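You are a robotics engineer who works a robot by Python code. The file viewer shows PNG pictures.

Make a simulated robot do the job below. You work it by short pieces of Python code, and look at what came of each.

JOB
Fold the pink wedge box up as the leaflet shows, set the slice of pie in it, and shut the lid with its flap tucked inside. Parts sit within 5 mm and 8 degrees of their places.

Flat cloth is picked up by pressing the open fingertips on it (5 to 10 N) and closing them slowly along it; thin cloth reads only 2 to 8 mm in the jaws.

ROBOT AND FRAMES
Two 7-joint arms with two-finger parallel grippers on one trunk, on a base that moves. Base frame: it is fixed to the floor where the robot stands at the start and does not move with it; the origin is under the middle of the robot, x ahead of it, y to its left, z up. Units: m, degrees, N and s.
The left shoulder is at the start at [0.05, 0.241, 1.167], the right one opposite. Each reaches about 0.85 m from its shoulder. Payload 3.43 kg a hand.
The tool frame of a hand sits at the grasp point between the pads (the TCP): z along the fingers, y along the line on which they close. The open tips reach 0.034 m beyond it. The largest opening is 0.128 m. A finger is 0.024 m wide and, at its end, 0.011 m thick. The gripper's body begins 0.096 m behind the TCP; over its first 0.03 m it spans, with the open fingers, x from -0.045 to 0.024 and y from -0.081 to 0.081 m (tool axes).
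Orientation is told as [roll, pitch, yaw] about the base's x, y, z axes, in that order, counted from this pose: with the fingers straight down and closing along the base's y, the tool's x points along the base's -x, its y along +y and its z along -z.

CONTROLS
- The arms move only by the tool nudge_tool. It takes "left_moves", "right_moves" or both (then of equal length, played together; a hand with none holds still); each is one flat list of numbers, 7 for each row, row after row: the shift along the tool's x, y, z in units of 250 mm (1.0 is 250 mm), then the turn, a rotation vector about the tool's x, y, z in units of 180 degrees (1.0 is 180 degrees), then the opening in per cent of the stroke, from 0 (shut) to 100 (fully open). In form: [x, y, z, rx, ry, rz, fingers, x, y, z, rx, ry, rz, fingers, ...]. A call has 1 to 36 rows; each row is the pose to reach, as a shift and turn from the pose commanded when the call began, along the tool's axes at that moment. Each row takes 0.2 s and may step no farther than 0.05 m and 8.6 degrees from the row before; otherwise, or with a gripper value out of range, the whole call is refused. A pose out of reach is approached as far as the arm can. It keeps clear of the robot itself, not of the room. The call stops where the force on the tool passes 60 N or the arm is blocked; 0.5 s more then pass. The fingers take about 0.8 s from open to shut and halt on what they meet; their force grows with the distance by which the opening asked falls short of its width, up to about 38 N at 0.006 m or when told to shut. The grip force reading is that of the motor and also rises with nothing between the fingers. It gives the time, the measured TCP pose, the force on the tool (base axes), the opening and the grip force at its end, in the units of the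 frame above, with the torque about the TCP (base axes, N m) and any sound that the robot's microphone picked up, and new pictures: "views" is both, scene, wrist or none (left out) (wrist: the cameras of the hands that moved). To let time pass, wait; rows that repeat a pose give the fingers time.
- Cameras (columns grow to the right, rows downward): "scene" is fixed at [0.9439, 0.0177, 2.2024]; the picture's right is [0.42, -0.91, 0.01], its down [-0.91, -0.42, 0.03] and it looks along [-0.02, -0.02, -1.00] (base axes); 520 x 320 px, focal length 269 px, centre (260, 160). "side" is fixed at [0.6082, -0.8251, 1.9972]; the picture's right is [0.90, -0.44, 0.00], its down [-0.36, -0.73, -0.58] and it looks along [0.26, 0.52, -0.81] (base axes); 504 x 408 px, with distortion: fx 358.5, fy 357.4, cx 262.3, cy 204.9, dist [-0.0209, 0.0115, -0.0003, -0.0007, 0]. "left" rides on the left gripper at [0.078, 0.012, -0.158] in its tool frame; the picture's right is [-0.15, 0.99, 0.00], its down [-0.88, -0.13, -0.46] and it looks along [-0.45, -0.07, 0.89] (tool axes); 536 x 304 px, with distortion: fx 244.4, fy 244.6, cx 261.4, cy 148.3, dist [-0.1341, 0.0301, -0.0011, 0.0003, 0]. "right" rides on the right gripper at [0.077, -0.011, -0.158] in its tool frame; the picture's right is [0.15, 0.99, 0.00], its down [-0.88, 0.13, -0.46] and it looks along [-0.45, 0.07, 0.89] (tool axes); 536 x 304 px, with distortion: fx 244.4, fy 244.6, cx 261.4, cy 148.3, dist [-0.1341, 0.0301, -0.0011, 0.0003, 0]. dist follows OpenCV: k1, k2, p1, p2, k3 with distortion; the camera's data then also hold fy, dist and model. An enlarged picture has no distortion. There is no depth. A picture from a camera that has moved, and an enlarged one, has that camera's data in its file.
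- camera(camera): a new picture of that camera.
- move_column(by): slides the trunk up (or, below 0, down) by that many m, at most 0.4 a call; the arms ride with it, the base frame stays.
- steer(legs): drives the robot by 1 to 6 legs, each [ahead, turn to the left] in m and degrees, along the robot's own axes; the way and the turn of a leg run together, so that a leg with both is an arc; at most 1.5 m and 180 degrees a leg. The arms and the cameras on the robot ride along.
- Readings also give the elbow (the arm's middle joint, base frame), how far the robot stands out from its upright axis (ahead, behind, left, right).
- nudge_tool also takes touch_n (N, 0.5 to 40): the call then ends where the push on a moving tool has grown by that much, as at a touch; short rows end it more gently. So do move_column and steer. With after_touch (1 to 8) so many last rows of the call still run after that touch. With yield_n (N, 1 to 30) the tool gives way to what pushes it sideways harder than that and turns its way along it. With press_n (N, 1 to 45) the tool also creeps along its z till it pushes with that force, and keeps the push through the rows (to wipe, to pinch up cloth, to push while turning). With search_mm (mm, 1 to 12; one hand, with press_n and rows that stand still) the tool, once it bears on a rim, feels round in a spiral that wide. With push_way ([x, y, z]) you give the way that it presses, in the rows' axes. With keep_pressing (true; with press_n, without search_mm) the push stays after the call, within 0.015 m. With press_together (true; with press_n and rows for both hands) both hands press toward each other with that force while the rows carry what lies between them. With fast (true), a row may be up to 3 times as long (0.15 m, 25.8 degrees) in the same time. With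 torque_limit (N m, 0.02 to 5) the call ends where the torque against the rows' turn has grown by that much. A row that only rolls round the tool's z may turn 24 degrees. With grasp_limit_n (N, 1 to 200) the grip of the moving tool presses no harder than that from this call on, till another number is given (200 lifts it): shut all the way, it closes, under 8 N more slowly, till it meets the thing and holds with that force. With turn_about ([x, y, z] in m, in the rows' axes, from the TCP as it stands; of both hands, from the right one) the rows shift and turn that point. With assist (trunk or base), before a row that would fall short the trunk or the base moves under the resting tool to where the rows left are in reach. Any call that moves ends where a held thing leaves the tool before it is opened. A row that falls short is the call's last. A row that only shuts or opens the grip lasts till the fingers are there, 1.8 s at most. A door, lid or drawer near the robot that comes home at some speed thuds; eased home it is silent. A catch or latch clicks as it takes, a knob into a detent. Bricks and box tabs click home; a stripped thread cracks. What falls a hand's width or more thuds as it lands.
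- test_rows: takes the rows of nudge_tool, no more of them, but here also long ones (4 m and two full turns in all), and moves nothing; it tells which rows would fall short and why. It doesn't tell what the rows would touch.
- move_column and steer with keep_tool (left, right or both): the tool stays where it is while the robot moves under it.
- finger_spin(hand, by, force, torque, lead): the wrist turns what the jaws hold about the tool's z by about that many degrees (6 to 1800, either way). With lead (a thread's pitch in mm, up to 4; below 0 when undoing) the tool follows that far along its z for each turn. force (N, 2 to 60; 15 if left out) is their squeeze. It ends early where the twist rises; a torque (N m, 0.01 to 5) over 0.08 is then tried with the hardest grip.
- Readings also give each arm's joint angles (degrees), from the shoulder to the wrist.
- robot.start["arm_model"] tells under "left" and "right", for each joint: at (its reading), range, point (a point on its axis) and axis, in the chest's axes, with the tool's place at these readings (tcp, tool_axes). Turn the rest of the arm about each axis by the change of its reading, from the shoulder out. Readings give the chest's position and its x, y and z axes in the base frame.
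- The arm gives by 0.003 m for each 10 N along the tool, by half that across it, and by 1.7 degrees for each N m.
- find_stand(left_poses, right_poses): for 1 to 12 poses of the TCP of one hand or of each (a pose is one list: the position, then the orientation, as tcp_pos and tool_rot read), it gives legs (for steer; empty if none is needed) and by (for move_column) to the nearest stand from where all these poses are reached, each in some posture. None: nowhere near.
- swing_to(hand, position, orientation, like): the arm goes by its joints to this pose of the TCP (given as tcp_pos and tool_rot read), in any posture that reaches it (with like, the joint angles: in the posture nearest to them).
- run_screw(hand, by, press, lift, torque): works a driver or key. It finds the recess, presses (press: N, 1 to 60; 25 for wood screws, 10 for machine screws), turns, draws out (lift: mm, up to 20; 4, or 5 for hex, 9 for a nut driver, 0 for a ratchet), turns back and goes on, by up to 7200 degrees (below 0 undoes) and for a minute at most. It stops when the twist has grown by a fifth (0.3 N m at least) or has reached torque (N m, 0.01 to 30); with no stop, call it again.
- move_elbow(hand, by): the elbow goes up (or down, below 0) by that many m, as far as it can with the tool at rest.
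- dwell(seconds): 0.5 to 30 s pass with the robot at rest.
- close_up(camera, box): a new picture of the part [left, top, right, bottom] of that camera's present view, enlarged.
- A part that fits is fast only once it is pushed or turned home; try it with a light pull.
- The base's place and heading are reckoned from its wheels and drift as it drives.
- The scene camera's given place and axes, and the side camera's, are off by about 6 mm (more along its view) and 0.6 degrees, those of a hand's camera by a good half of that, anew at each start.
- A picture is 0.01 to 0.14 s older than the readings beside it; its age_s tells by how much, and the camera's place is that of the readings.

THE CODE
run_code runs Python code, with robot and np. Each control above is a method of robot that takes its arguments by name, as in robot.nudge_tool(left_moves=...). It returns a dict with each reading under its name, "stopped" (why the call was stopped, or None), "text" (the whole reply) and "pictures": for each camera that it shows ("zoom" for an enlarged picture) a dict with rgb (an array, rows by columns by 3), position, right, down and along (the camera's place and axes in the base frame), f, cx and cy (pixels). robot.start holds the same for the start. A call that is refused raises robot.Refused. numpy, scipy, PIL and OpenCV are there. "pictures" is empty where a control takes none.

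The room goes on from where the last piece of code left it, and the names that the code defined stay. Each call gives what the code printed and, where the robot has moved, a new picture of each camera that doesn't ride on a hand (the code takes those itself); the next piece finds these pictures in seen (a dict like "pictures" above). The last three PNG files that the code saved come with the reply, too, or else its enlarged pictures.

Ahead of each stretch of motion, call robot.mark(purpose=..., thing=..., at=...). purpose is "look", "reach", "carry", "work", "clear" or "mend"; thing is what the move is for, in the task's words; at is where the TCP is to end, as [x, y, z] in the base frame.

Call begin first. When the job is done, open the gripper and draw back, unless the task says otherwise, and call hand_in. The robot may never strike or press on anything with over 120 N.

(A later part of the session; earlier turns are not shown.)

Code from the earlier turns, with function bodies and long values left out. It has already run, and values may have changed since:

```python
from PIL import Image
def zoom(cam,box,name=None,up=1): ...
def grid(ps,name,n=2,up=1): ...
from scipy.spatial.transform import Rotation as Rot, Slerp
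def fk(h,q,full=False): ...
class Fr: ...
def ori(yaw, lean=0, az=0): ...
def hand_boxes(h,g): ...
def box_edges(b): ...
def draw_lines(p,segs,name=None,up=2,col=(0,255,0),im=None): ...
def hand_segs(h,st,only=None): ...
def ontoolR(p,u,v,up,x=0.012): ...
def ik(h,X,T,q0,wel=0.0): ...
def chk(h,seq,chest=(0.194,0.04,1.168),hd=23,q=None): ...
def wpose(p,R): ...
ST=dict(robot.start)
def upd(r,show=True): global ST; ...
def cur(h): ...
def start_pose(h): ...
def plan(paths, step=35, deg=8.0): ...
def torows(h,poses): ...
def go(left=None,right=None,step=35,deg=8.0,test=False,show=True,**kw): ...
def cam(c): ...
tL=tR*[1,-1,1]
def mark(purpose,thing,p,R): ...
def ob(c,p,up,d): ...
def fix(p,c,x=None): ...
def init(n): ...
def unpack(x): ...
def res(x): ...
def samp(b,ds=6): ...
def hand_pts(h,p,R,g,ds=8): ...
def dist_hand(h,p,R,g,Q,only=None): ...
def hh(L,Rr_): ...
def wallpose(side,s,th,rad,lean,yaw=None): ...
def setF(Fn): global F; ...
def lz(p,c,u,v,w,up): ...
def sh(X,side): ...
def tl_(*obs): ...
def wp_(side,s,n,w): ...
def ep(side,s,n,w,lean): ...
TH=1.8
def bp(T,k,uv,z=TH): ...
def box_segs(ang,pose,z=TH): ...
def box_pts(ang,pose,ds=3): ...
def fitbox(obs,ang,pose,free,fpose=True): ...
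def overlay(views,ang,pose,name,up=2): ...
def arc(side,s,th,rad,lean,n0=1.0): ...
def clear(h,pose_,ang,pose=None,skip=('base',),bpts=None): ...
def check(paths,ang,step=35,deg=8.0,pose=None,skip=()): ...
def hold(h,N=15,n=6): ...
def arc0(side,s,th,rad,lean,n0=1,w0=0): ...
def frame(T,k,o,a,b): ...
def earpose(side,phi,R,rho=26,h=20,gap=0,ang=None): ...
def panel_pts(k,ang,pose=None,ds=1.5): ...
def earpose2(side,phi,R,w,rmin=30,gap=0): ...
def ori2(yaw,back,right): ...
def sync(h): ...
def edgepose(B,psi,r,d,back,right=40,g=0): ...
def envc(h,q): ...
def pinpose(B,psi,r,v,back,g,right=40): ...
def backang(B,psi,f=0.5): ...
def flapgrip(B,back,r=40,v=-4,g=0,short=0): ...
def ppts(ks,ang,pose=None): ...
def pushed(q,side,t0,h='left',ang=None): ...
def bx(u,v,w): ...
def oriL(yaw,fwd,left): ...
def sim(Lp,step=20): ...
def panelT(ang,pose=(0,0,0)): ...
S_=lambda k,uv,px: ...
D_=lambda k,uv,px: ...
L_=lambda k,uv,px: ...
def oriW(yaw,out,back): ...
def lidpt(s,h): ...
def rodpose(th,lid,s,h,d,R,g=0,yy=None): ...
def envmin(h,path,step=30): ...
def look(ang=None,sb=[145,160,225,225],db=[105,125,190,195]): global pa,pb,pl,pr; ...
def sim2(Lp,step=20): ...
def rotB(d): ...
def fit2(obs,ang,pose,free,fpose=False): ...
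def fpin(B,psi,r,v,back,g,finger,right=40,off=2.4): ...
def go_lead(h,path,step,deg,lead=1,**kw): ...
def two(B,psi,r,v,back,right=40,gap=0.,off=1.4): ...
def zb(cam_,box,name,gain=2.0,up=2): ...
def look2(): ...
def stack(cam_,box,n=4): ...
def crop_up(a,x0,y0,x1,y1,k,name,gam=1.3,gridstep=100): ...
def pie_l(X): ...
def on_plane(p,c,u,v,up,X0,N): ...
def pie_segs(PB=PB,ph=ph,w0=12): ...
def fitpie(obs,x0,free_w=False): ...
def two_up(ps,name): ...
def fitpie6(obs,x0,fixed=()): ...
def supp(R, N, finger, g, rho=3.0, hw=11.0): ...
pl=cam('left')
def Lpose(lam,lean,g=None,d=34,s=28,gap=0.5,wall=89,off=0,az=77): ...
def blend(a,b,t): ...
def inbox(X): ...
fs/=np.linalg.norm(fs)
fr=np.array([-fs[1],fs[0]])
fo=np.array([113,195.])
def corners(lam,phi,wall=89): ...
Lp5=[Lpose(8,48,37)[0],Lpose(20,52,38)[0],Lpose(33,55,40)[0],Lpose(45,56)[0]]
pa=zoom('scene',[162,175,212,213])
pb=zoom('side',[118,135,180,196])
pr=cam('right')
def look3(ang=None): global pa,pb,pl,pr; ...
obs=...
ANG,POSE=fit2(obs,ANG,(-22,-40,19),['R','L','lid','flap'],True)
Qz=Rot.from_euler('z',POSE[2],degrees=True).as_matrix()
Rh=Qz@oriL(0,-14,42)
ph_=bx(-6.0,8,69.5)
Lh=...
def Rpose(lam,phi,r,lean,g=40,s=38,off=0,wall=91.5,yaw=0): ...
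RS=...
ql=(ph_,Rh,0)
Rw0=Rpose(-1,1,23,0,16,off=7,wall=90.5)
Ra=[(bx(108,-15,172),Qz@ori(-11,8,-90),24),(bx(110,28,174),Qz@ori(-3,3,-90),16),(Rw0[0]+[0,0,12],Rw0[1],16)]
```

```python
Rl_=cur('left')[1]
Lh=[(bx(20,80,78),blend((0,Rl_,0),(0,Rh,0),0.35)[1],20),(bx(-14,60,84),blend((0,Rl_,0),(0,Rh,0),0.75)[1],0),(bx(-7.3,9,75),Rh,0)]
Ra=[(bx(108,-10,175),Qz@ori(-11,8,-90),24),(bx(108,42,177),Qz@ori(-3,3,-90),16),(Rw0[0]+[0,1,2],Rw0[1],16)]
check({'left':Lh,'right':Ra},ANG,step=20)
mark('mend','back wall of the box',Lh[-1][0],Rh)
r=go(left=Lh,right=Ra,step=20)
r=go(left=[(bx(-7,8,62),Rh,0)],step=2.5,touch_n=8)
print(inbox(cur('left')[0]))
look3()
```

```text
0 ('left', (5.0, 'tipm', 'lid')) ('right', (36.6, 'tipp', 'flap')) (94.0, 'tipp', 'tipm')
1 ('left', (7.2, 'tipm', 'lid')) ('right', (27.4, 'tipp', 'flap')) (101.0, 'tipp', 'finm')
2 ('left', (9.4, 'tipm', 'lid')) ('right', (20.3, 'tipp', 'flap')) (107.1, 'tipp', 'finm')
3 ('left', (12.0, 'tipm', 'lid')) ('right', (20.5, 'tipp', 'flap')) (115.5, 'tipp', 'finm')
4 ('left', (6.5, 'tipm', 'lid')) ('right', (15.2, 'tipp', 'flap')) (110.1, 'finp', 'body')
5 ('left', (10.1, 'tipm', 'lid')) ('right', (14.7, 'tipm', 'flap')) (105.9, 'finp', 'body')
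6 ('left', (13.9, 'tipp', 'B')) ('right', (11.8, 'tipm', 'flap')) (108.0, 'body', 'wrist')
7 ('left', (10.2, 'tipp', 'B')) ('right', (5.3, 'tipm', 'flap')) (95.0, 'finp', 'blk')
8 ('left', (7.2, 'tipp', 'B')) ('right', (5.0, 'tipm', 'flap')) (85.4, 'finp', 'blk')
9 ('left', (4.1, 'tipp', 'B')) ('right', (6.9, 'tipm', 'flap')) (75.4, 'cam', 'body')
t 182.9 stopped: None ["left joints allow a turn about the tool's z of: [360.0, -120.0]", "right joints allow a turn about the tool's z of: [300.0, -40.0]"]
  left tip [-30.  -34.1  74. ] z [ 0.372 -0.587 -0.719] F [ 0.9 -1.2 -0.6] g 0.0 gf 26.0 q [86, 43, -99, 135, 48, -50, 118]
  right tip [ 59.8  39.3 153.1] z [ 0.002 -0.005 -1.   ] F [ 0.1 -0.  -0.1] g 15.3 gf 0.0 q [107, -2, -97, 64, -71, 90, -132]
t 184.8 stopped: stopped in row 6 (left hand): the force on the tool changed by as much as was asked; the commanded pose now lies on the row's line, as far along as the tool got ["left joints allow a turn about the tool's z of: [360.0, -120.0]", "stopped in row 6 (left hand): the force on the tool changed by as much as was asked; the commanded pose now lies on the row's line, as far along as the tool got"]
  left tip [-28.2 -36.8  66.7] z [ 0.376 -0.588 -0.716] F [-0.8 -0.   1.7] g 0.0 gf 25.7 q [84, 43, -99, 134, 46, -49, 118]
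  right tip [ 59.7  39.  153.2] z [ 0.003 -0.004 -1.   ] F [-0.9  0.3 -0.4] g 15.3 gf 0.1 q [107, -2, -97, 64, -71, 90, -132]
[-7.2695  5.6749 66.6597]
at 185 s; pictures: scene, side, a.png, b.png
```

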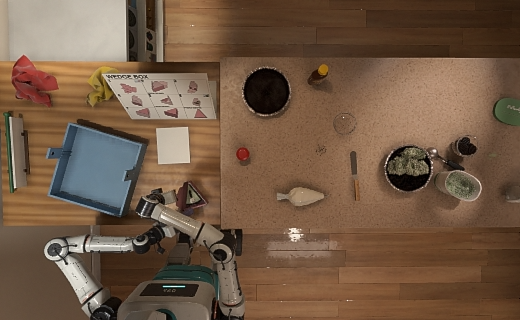

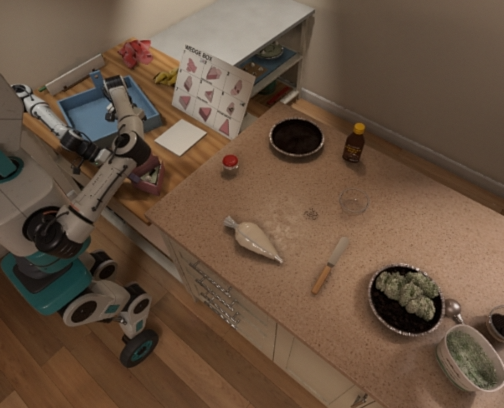

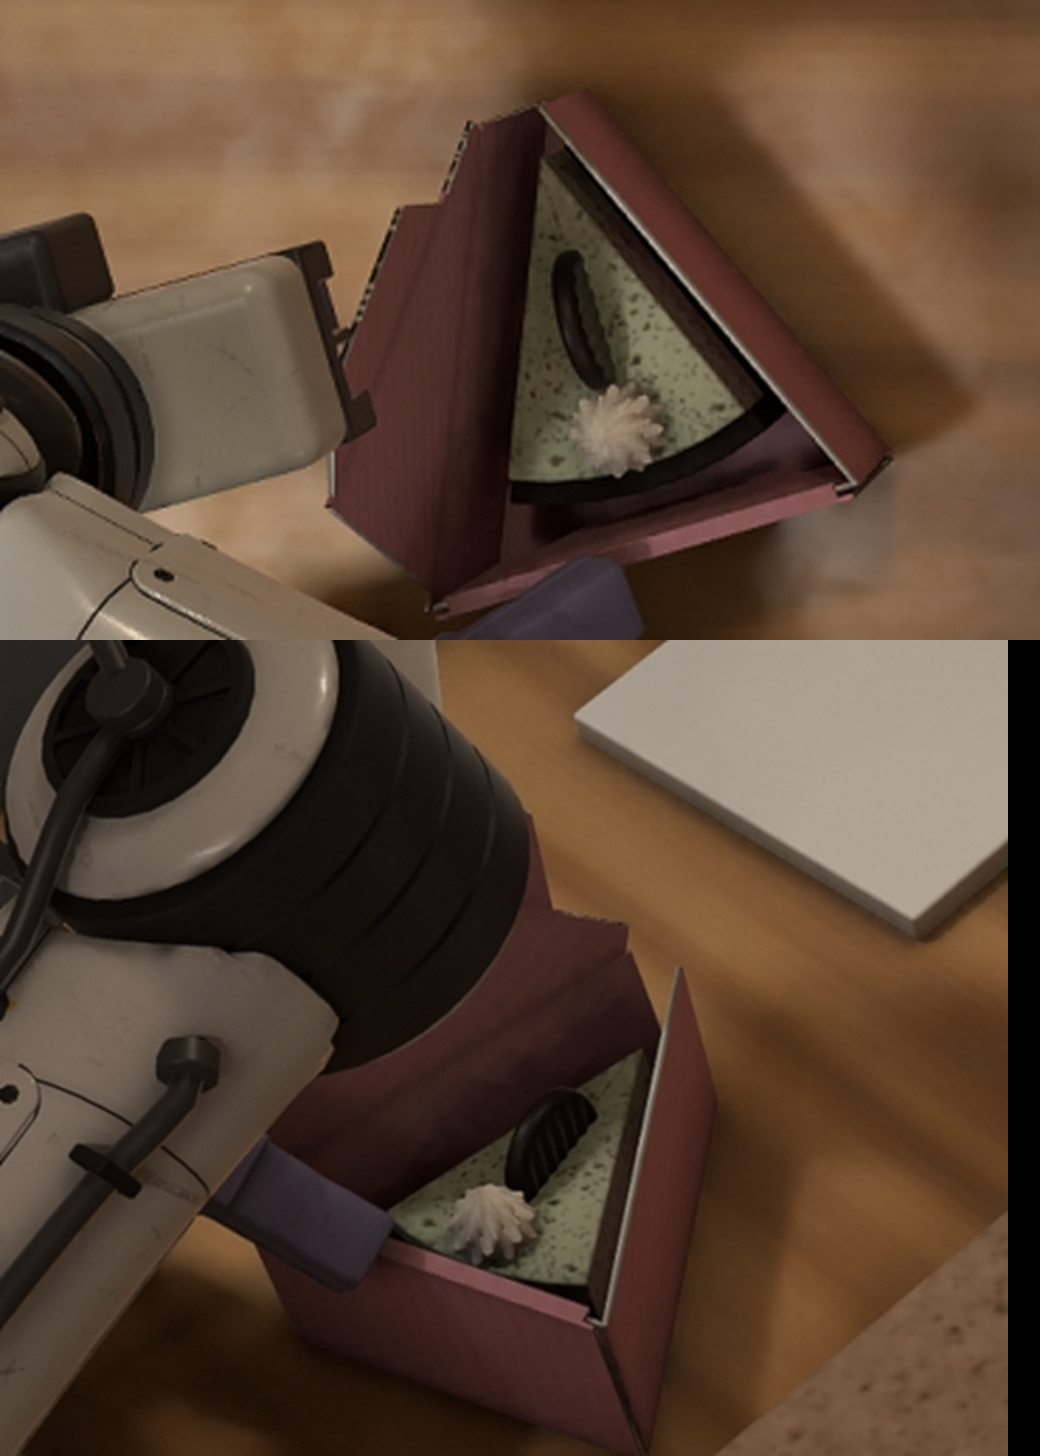

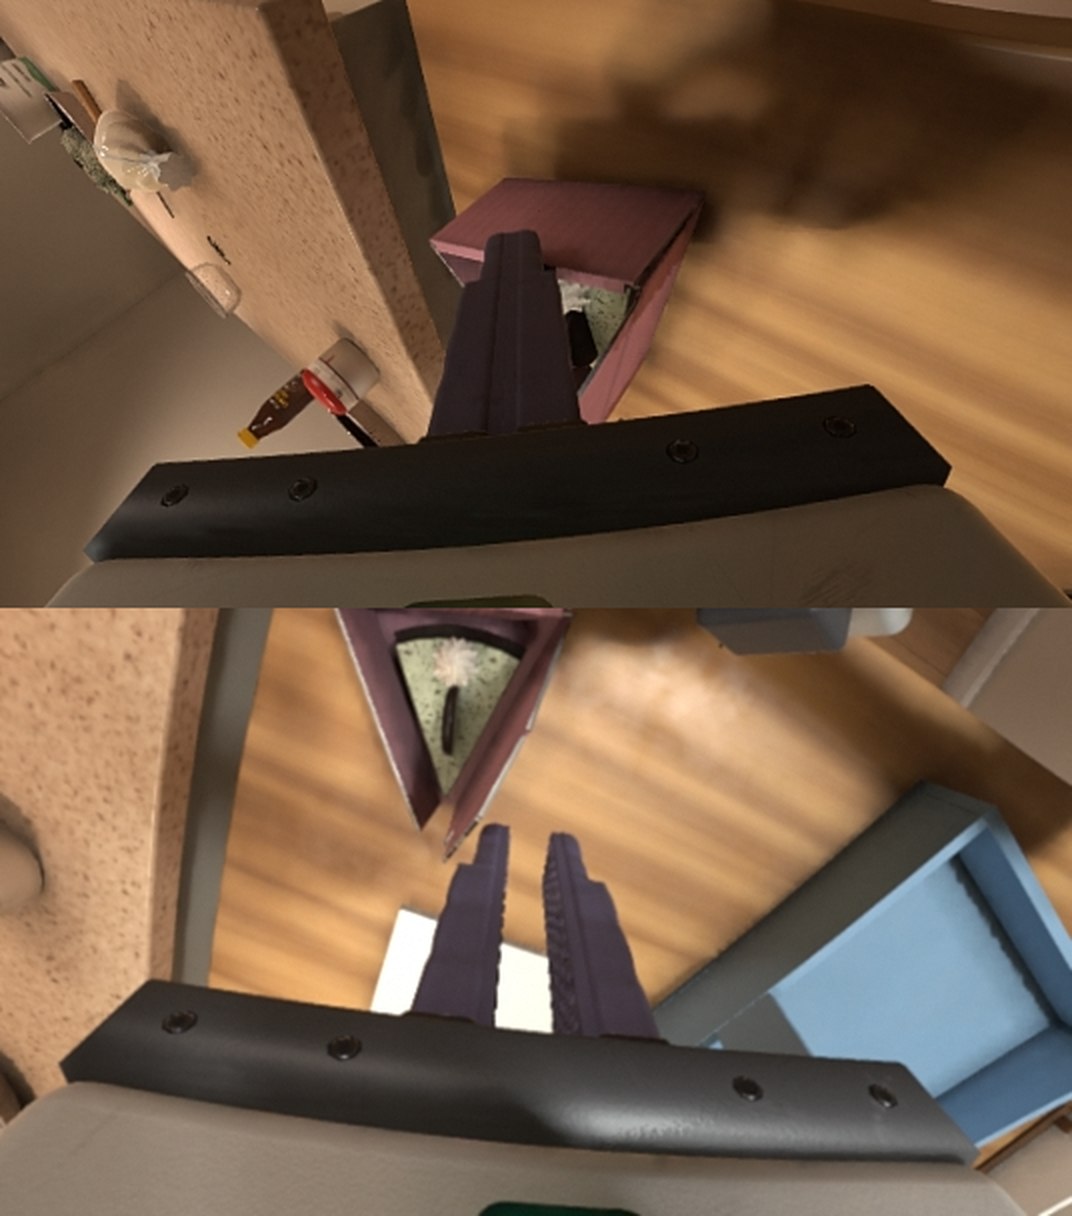

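```python
mark('work','back wall of the box',*cur('left'))
r=hold('left',10,5); print(inbox(cur('left')[0]))
look3()
obs=[(pa,'scene',2,'lid',(113,195),(327,506)),(pa,'scene',2,'B',(-64.2,61.6),(436,620)),(pa,'scene',2,'R',(154.4,-64.7),(539,106)),(pa,'scene',2,'flap',(168.9,134.4),(399,208)),(pa,'scene',2,'L',(24.2,119.2),(424,611)),(pa,'scene',2,'R',(24.4,-119.7),(857,487)),(pa,'scene',2,'base',(0,-62.6),(892,457)),(pa,'scene',2,'base',(130,-7.8),(587,89)),
(pb,'side',2,'R',(154.4,-64.7),(680,965-640)),(pb,'side',2,'R',(24.4,-119.7),(603,1326-640)),(pb,'side',2,'base',(130,-7.8),(717,1103-640)),(pb,'side',2,'base',(-1,62),(300,1337-640)),(pb,'side',2,'L',(154.2,64.2),(630,952-640)),(pb,'side',2,'lid',(160.2,72.4),(628,923-640)),(pb,'side',2,'flap',(168.9,134.4),(531,813-640))]
A2,P2=fit2(obs,ANG,POSE,['B','R','L','lid','flap'],True)
```

```text
t 185.9 stopped: None ["left joints allow a turn about the tool's z of: [360.0, -120.0]"]
  left tip [-30.2 -35.1  67. ] z [ 0.382 -0.587 -0.714] F [ 0.  -0.2  9.9] g 0.0 gf 26.1 q [84, 43, -99, 134, 45, -49, 118]
  right tip [ 59.3  39.1 153.4] z [ 0.003 -0.004 -1.   ] F [ 0.6 -0.  -0.3] g 15.3 gf 0.0 q [107, -2, -97, 64, -71, 90, -132]
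[-8.5997  7.8827 67.0201]
{'R': 87.6, 'L': 87.5, 'eL': 113.0, 'eR': 113.0, 'B': 88.8, 'strip': 78.0, 'in': 100.0, 'lid': 1.3, 'flap': 1.5, 'pitch': 0.1} [-19.  -41.   17.9] res [0.1 0.1 0.1 0.2 0.2 0.  0.4 0.1 0.2 0.2 0.1 0.1 0.1 0.2 0. ]
at 186 s; pictures: scene, side, a.png, b.png
```

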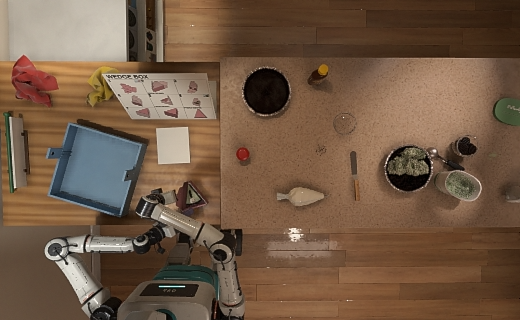

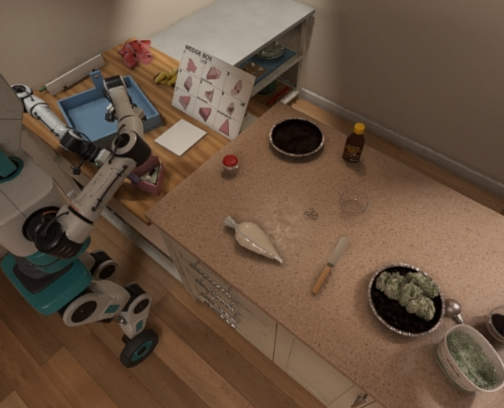

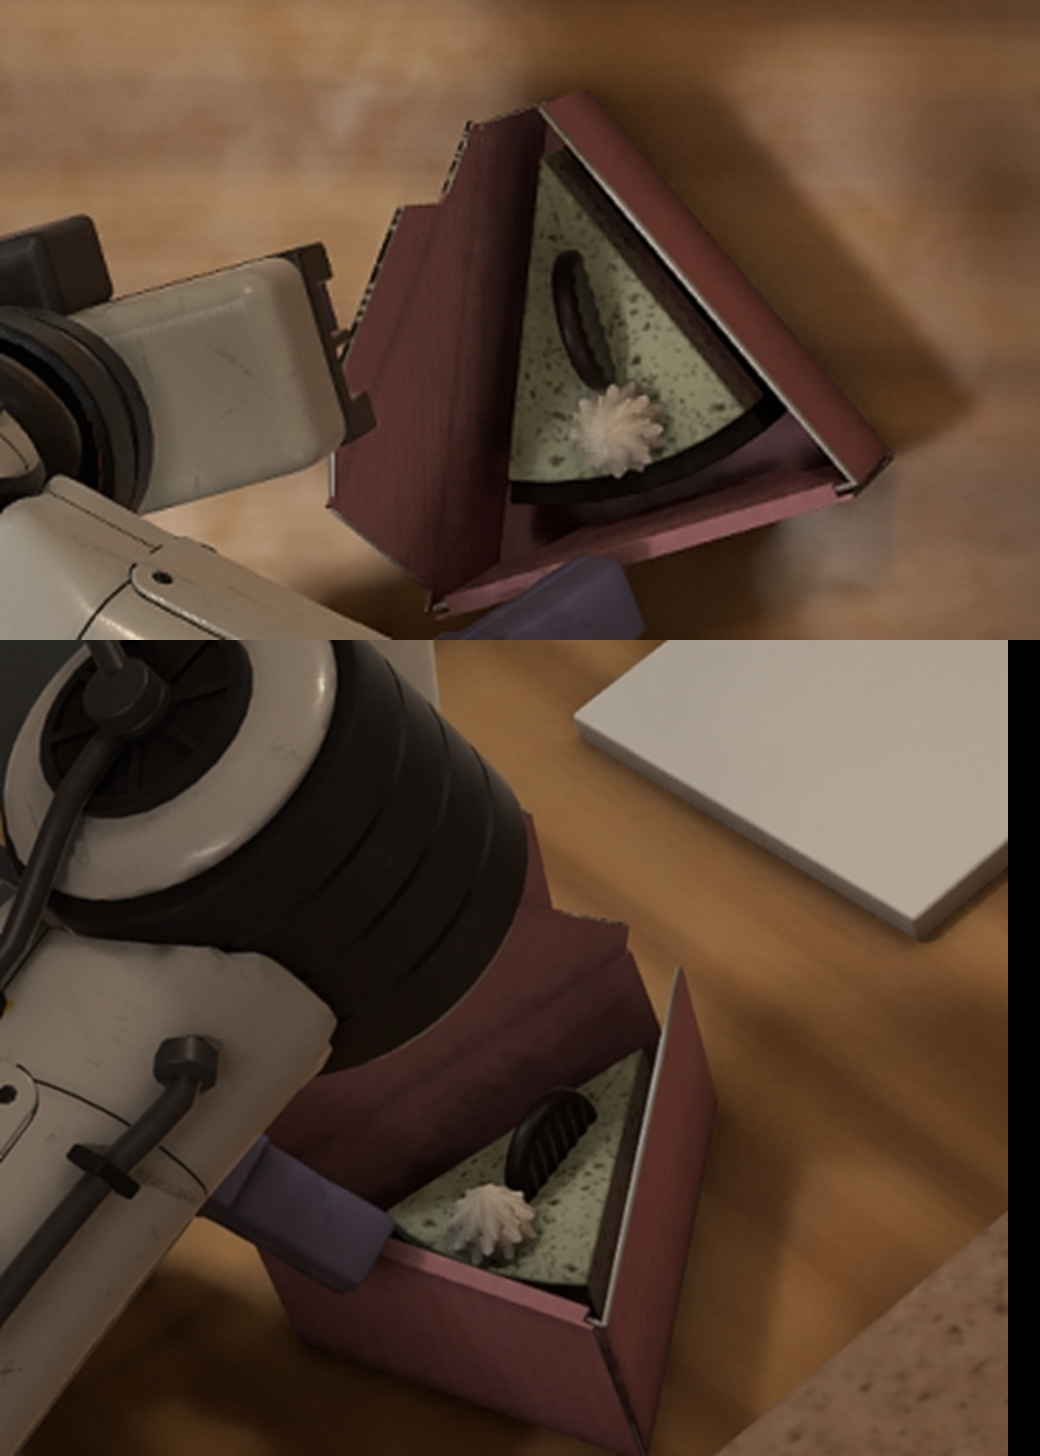

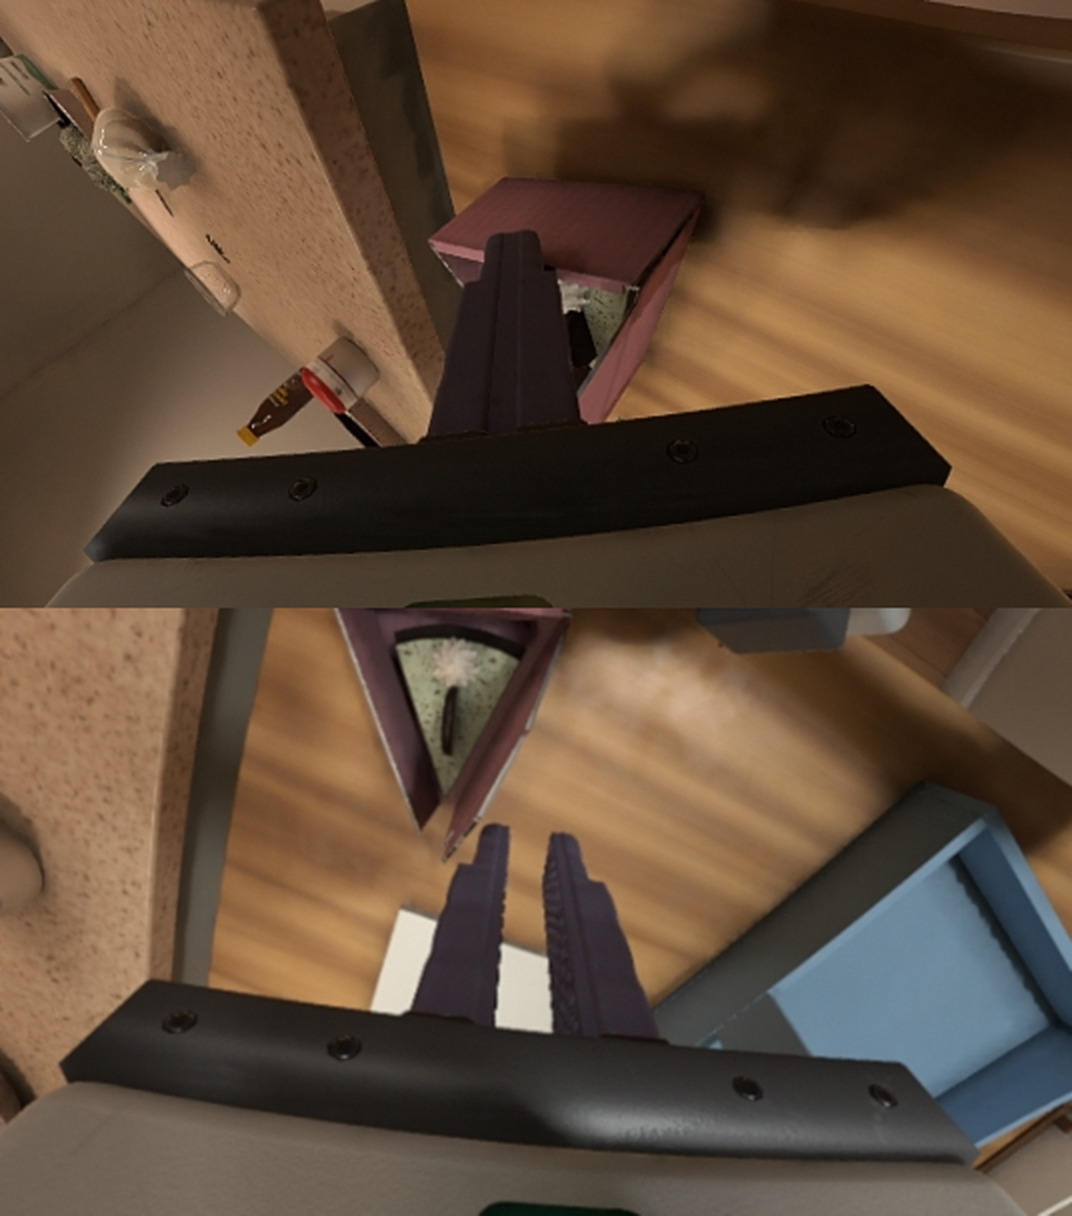

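```python
ANG,POSE=A2,P2; Qz=Rot.from_euler('z',POSE[2],degrees=True).as_matrix()
P1_=[Rpose(0,1.5,21,0,16,wall=88),Rpose(12,4,21.5,3,20),Rpose(27,8,22,6,26),Rpose(42,12,22.5,9,32)]
mark('work','lid of the box',P1_[-1][0],P1_[-1][1])
r=go_lead('right',P1_,9,4)
look3({**ANG,'L':91.5,'lid':42,'flap':12})
```

```text
t 188.5 stopped: None ["right joints allow a turn about the tool's z of: [330.0, -40.0]"]
  left tip [-30.1 -35.1  67.1] z [ 0.382 -0.59  -0.712] F [-1.5 -1.1  9.3] g 0.0 gf 26.1 q [84, 43, -99, 134, 45, -49, 118]
  right tip [ 50.8 -30.4 129.7] z [-0.046  0.148 -0.988] F [ 0.2 -0.5  0. ] g 30.4 gf 0.0 q [103, 18, -96, 83, -72, 84, -134]
at 189 s; pictures: scene, side, a.png, b.png
```

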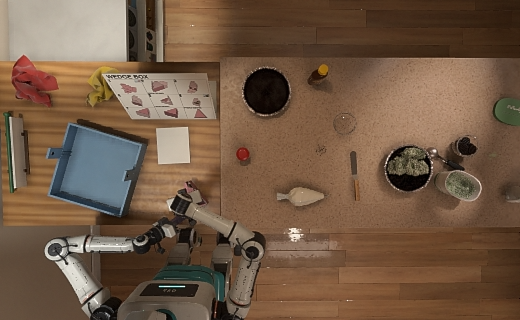

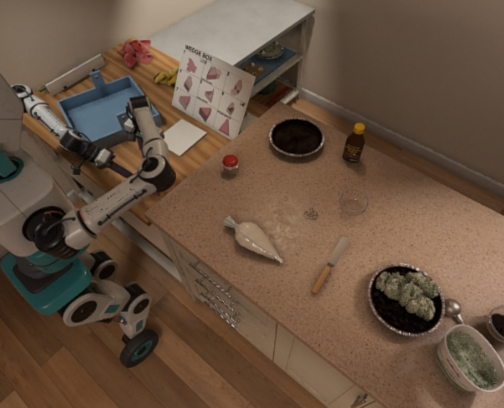

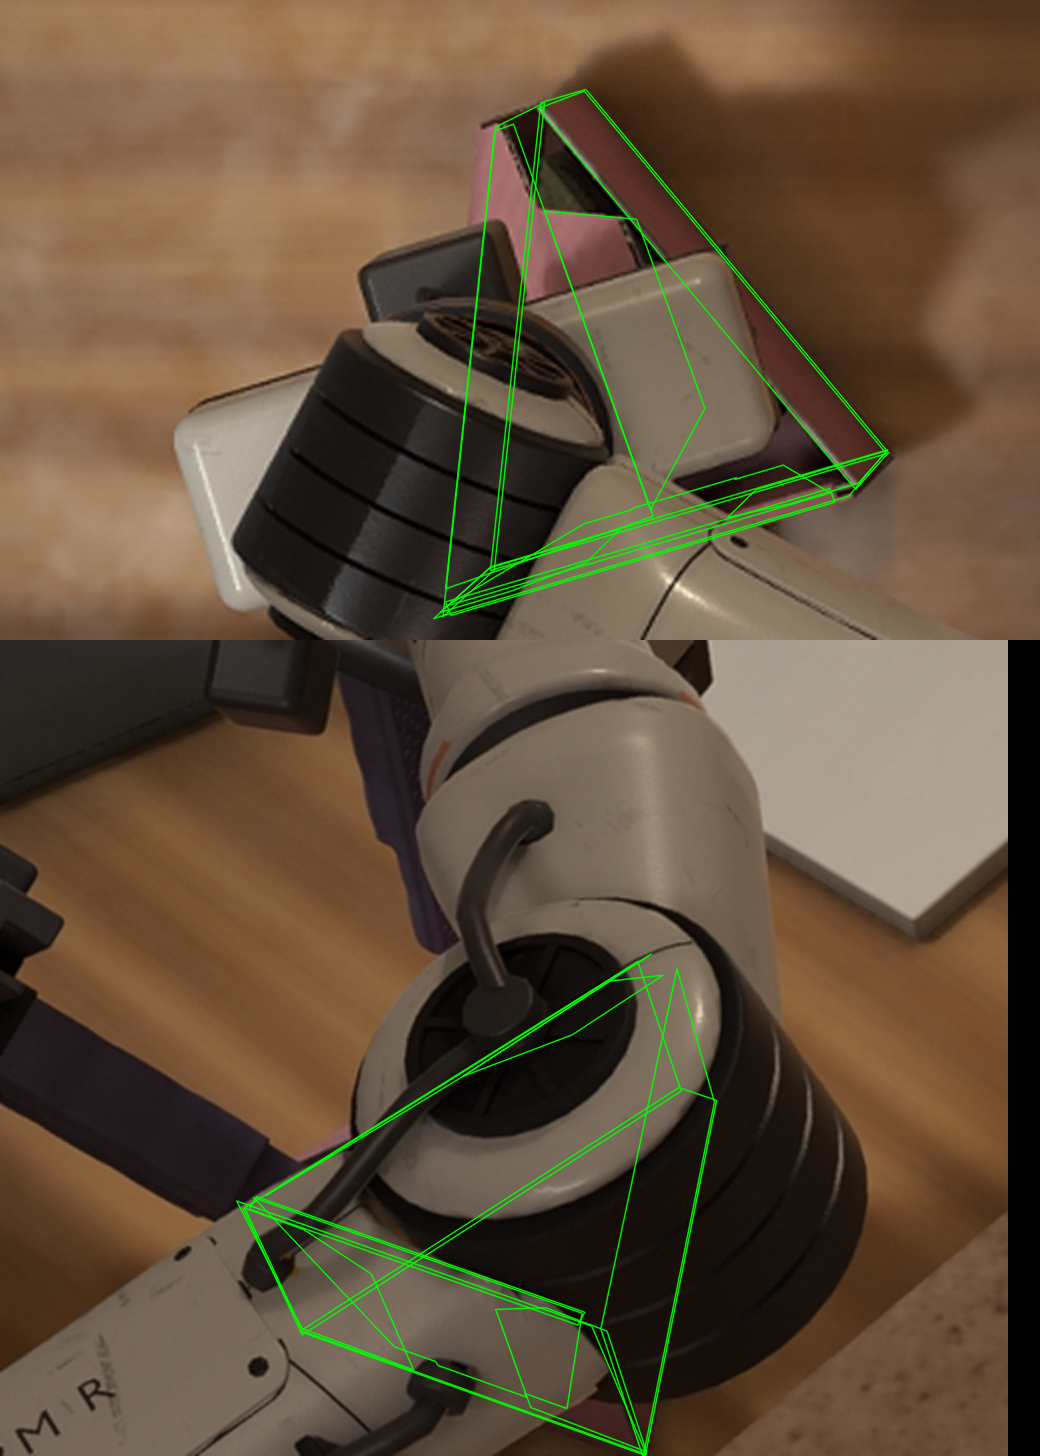

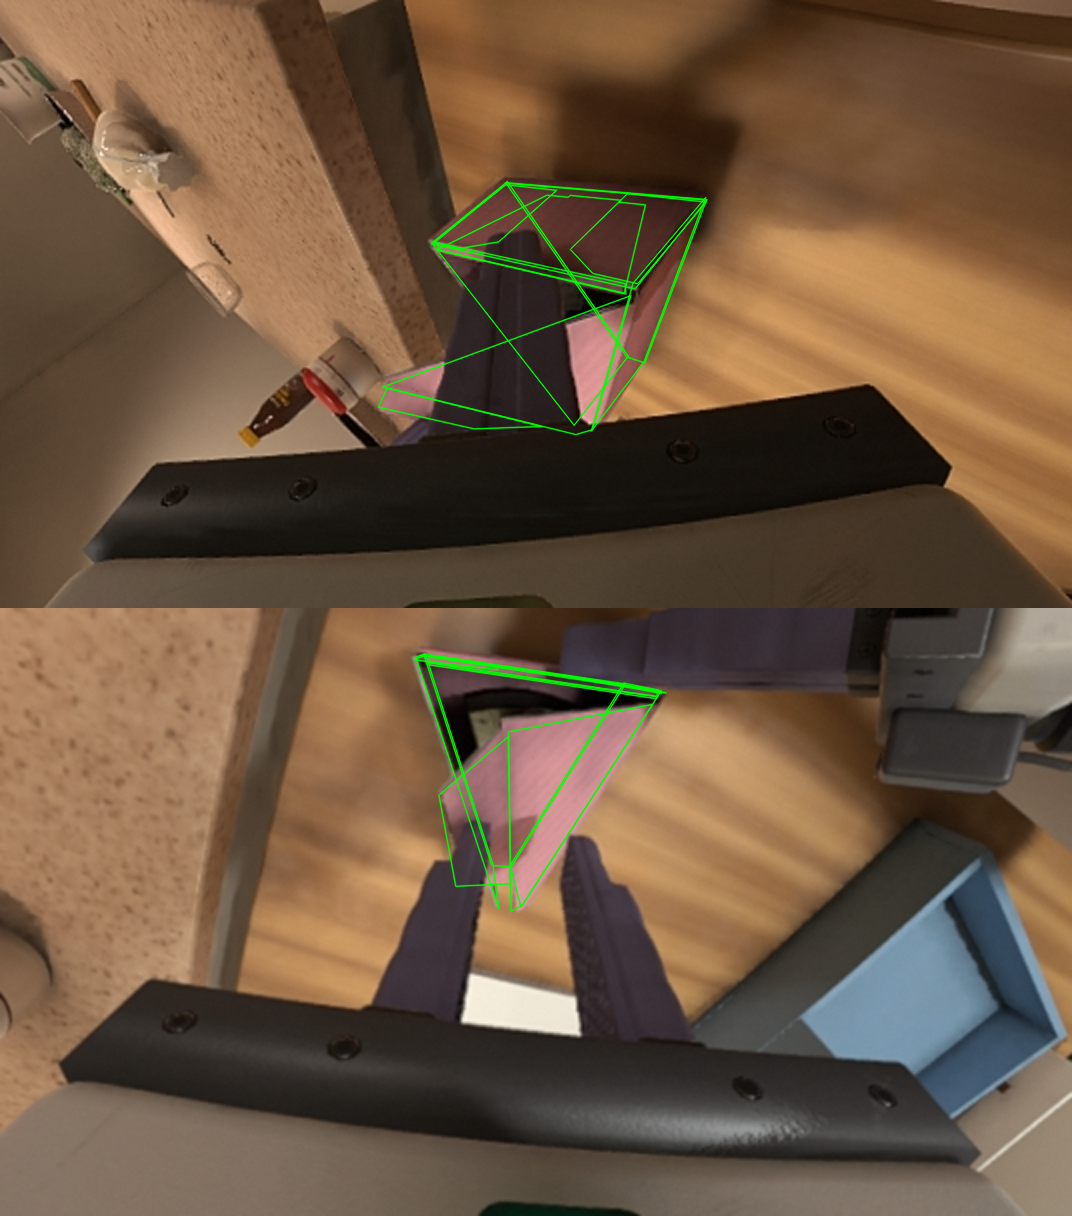

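```python
obs=[(pa,'scene',2,'L',(154.2,64.2),(481,126)),(pa,'scene',2,'flap',(168.9,134.4),(624,219)),(pr,'right',2,'lid',(113,195),(502,717-608)),(pr,'right',2,'flap',(146.2,192.1),(441,792-608)),(pl,'left',2,'lid',(113,195),(383,376))]
A2,_=fit2(obs,{**ANG,'lid':45},POSE,['L','lid','flap'])
def pin_now(A,finger=-1):
    p,R=cur('right'); T=panelT(A,POSE); N=-T['flap'][0][:,2]; X=p+supp(R,N,finger,ST['right_width']*1000); q=T['flap'][0].T@(X-T['flap'][1]); return np.array([(q[:2]-fo)@fs,(q[:2]-fo)@fr,q[2]]).round(1)
print(pin_now(A2))
z=zoom('right',[190,30,340,165],'b.png',2)
```

```text
{'R': 87.6, 'L': 90.2, 'eL': 113.0, 'eR': 113.0, 'B': 88.8, 'strip': 78.0, 'in': 100.0, 'lid': 47.4, 'flap': 0.5, 'pitch': 0.1} [-19.  -41.   17.9] res [0.4 0.2 4.7 2.2 1.3]
[36.6 23.  -3.2]
at 189 s; pictures: b.png
```

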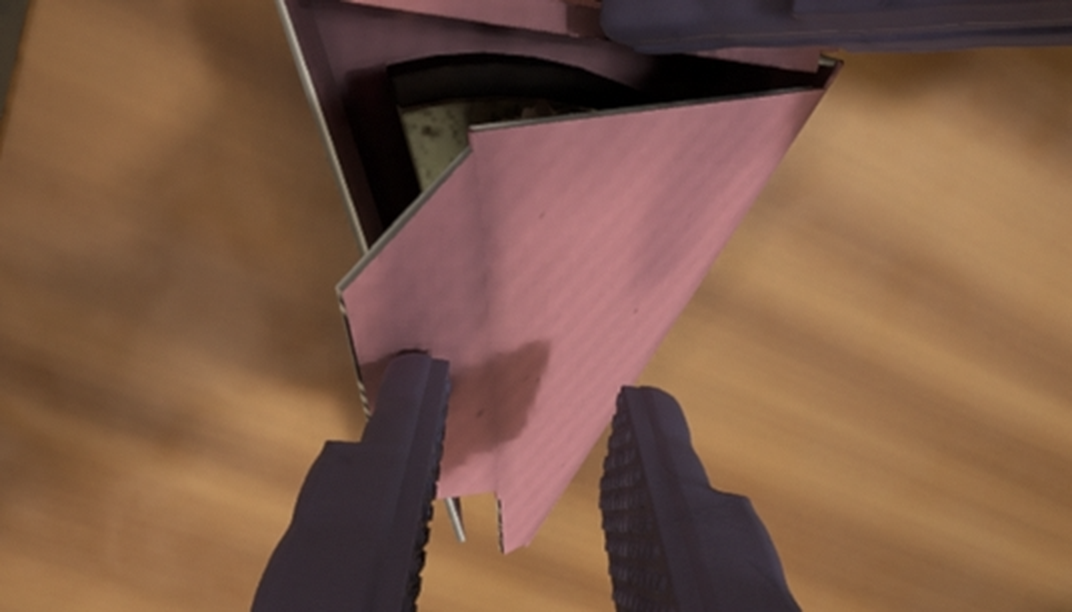

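```python
zs=zoom('scene',[180,178,200,196],'a.png',2)
a=np.asarray(pl['rgb']).astype(np.uint8)[140:230,170:330]; Image.fromarray(a).resize((160*7,90*7),Image.BICUBIC).save('b.png')
a=np.asarray(pr['rgb']).astype(np.uint8)[15:165,195:345]; Image.fromarray(a).resize((150*7,150*7),Image.BICUBIC).save('c.png')
```

```text
at 189 s; pictures: a.png, b.png, c.png
```

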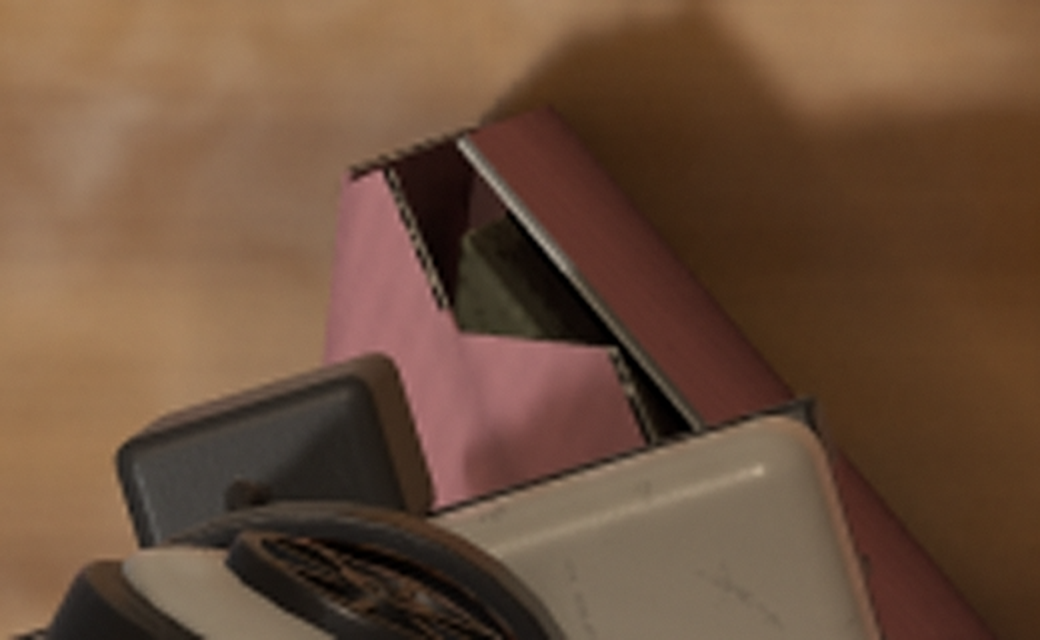

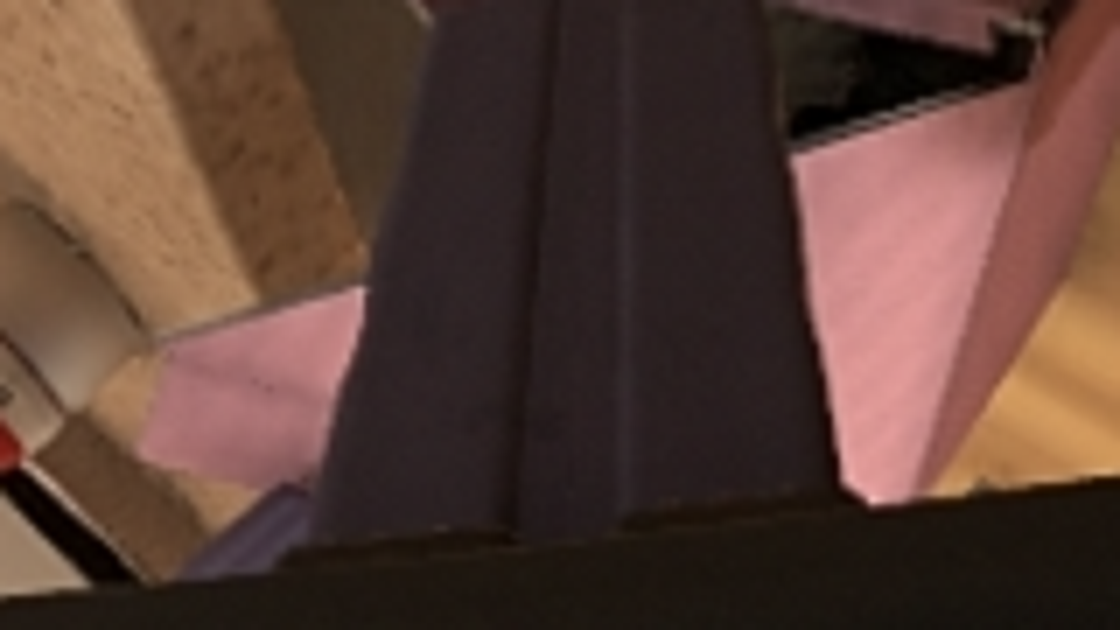

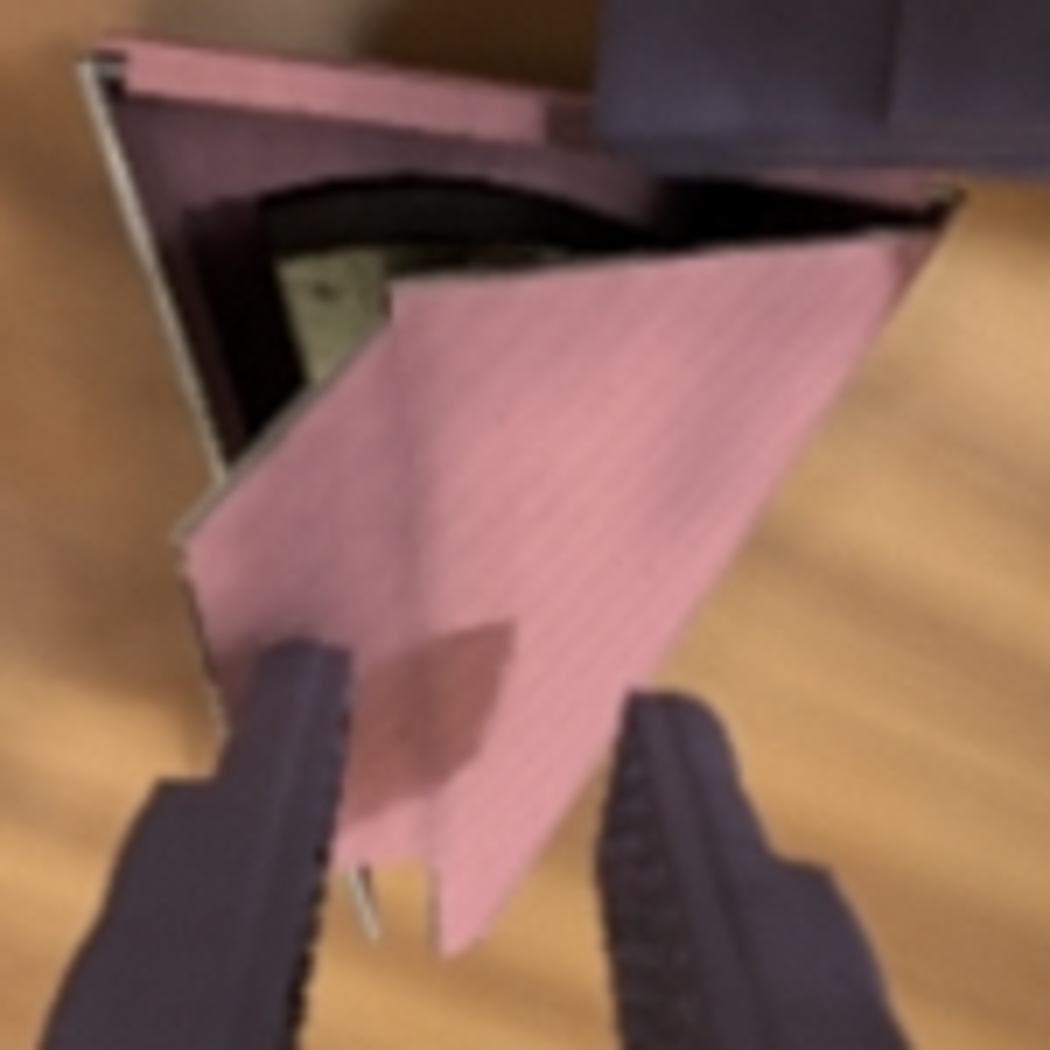

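```python
def cl(x,y): return ((170+(x+.5)/7)*2-.5,(140+(y+.5)/7)*2-.5)
def cr_(x,y): return ((195+(x+.5)/7)*2-.5,(15+(y+.5)/7)*2-.5)
C0=tl_((pl,'left',*cl(161,351),2),(pr,'right',*cr_(391,291),2)); Bq=tl_((pl,'left',*cl(134,450),2),(pr,'right',*cr_(186,548),2)); H0=tl_((pl,'left',*cl(1033,82),2),(pr,'right',*cr_(935,228),2))
print(C0,Bq,H0)
T=panelT(A2,POSE)
for X in(C0,Bq,H0): print((T['lid'][0].T@(X[0]-T['lid'][1])).round(1))
e_=C0[0]-H0[0]; t_=Qz@tL; n_=np.cross(e_,t_); n_/=np.linalg.norm(n_)*np.sign(n_[2]); print('lam+wall-90',np.degrees(np.arcsin(n_[2])),'phi',np.degrees(np.arcsin(-(Bq[0]-C0[0])@n_/30)))
```

```text
(array([  6.471 , -62.3248, 134.953 ]), array([1.3, 1.3])) (array([ 36.8192, -72.8899, 141.7804]), array([0., 0.])) (array([-31.0445,  17.4094,  64.7939]), array([1.3, 1.3]))
[112.  195.5  -0.9]
[144.8 193.   -0.7]
[ 30.9 117.3  -0.4]
lam+wall-90 47.34497301284213 phi 0.5980053369698665
at 189 s; pictures: none, as the robot has not moved
```

```python
ANG=A2
def Rp2(lam,phi,r,lean,g=40,s=37,off=0,wall=90.2):
    T=panelT({**ANG,'L':wall,'lid':lam,'flap':phi},POSE); X=bp(T,'flap',fo+fs*s+fr*r,0); N=-T['flap'][0][:,2]
    R=Qz@ori(0,lean,-90); c=R@[10,-g/2-0.5,-3]; sp=supp(R,N,-1,g)
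    return (X-c+N*(off+(c-sp)@N),R,g)
p,R=cur('right'); T=panelT(ANG,POSE); q=T['flap'][0].T@(p+R@[10,-15.7,-3]-T['flap'][1]); print((q[:2]-fo)@fs,(q[:2]-fo)@fr,q[2])
def lam_on_wall(phi,Rw=87.6):
    for lam in np.arange(92,40,-0.25):
        T=panelT({**ANG,'R':Rw,'lid':lam,'flap':phi},POSE)
        E=np.array([bp(T,'R',np.array([24.4,-119.7])+t*np.array([130,55]),z) for t in np.linspace(0,1,60) for z in(0,TH)]); q=(E-T['flap'][1])@T['flap'][0]
        s=(q[:,:2]-fo)@fs; r_=(q[:,:2]-fo)@fr; m=(r_>-1)&(r_<30)&(s>5+r_/3)&(s<101-r_*0.81)
        if not m.any() or q[m,2].min()>=TH: return lam
print([(f,lam_on_wall(f)) for f in(1,15,30,45,60,70,80)])
RS=[(60,1,17,8,36),(74,1,19,7,40),(86,1,20.5,6,40),(87,22,20.5,9,40),(85,42,20.5,13,40),(82,56,20.5,16,40),(71,69,20.5,18,40),(58,80,20.3,18,40),(48,89,20,18,40),(45,101,19.7,18,40),(48,110,19.5,18,40),(57,110,19.5,16,40),(63,109,19.5,12,40)]
ql=(*cur('left'),0)
for a in RS:
    q=Rp2(*a); an={**ANG,'lid':a[0],'flap':a[1]}
    print(a,inbox(q[0]).round(),np.array(corners(*a[:2],90.2)).ravel(),dist_hand('right',*q,ppts(['lid','flap'],an),only=lambda k:k[-1]=='p'),dist_hand('right',*q,ppts(['R'],an))[0],hh(ql,q)[0],dist_hand('left',*ql,ppts(['lid'],an))[0])
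go(right=[Rp2(*a) for a in RS],test=True)
```

```text
37.15528003399807 15.880848371691133 -9.086303798222652
[(1, np.float64(87.5)), (15, np.float64(85.0)), (30, np.float64(82.0)), (45, np.float64(78.25)), (60, np.float64(73.5)), (70, np.float64(68.5)), (80, np.float64(62.25))]
(60, 1, 17, 8, 36) [ 64. -24. 112.] [-16.6  34.9 -11.3  57. ] (22.4, 'tipp') 44.8 60.7 8.2
(74, 1, 19, 7, 40) [ 61. -33.  91.] [-21.9  19.1 -20.   31.3] (14.5, 'tipp') 25.7 51.0 5.6
(86, 1, 20.5, 6, 40) [ 60. -38.  70.] [-24.3   4.6 -23.8   7.7] (4.9, 'tipp') 12.3 47.6 3.5
(87, 22, 20.5, 9, 40) [ 59. -38.  61.] [-23.4  -7.6 -23.   -5.2] (-1.7, 'tipp') 10.8 47.2 3.4
(85, 42, 20.5, 13, 40) [ 57. -35.  59.] [-19.  -14.5 -18.6 -10.4] (-3.0, 'tipp') 7.7 45.1 3.7
(82, 56, 20.5, 16, 40) [ 56. -32.  61.] [-14.6 -16.5 -13.9 -10. ] (-3.1, 'tipp') 4.4 42.7 4.2
(71, 69, 20.5, 18, 40) [ 54. -29.  76.] [-10.5  -8.5  -8.1   6.4] (1.2, 'tipp') 5.7 42.0 6.2
(58, 80, 20.3, 18, 40) [ 54. -22.  93.] [-5.6  2.5  0.1 26.5] (6.4, 'tipp') 19.7 46.3 8.6
(48, 89, 20, 18, 40) [ 55. -15. 104.] [-0.4 10.5  8.8 40.6] (10.0, 'tipp') 31.3 50.1 10.6
(45, 101, 19.7, 18, 40) [ 54. -10. 106.] [ 5.6 10.6 16.  42.5] (11.5, 'tipp') 33.3 49.3 11.2
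(48, 110, 19.5, 18, 40) [ 52.  -9. 102.] [ 9.7  6.5 18.8 36.7] (11.3, 'tipp') 29.0 46.0 10.6
(57, 110, 19.5, 16, 40) [ 50. -13.  90.] [ 9.1 -1.6 14.9 23.1] (6.9, 'tipp') 18.2 40.6 8.7
(63, 109, 19.5, 12, 40) [ 49. -15.  81.] [ 8.6 -6.9 12.6 13.7] (1.8, 'tipp') 11.2 37.3 7.6
13 rows: every row is in reach
at 189 s; pictures: scene, side
```

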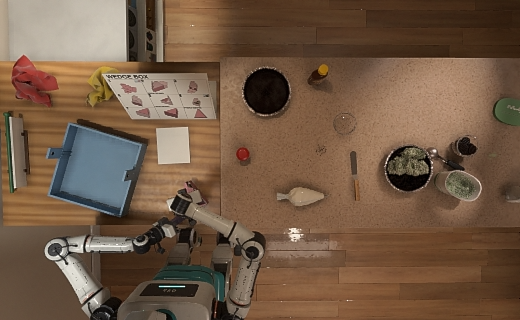

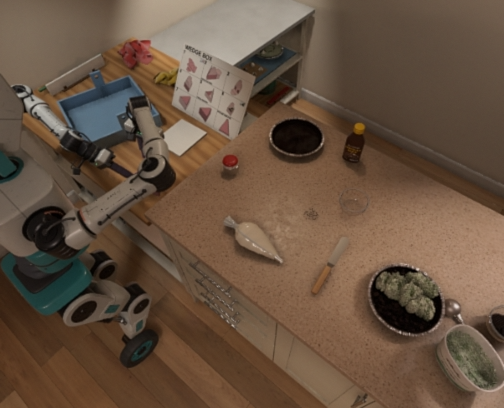

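```python
P2_=[Rp2(60,1,16.5,9,30,s=44),Rp2(74,1,18,10,28,s=51),Rp2(85,2,20,11,26,s=55),Rp2(85.5,15,20.5,13,26,s=55),Rp2(83,32,20.5,16,26,s=55)]
print([inbox(q[0]).round(1) for q in P2_])
P2_=[(*q,9 if i<3 else 2.5) for i,q in enumerate(P2_)]
mark('work','tuck flap of the lid',P2_[-1][0],P2_[-1][1])
r=go_lead('right',P2_,9,4)
look3({**ANG,'lid':83,'flap':32}); z=zoom('right',[190,40,340,175],'c.png',2)
```

```text
[array([ 69.9, -24.3, 109. ]), array([ 73.1, -32.8,  88.3]), array([ 76.1, -37.4,  71.7]), array([ 76. , -38. ,  65.3]), array([ 74.9, -36.5,  63.4])]
t 191.5 stopped: None ["right joints allow a turn about the tool's z of: [340.0, -30.0]"]
  left tip [-30.3 -35.1  67.1] z [ 0.381 -0.589 -0.712] F [-0.8 -0.4  9.4] g 0.0 gf 25.8 q [84, 43, -99, 134, 45, -49, 118]
  right tip [ 63.5 -54.7  68. ] z [-0.078  0.259 -0.963] F [ 1.6 -2.1  5.6] g 26.3 gf 0.9 q [95, 25, -97, 84, -73, 75, -141]
at 192 s; pictures: scene, side, a.png, b.png, c.png
```

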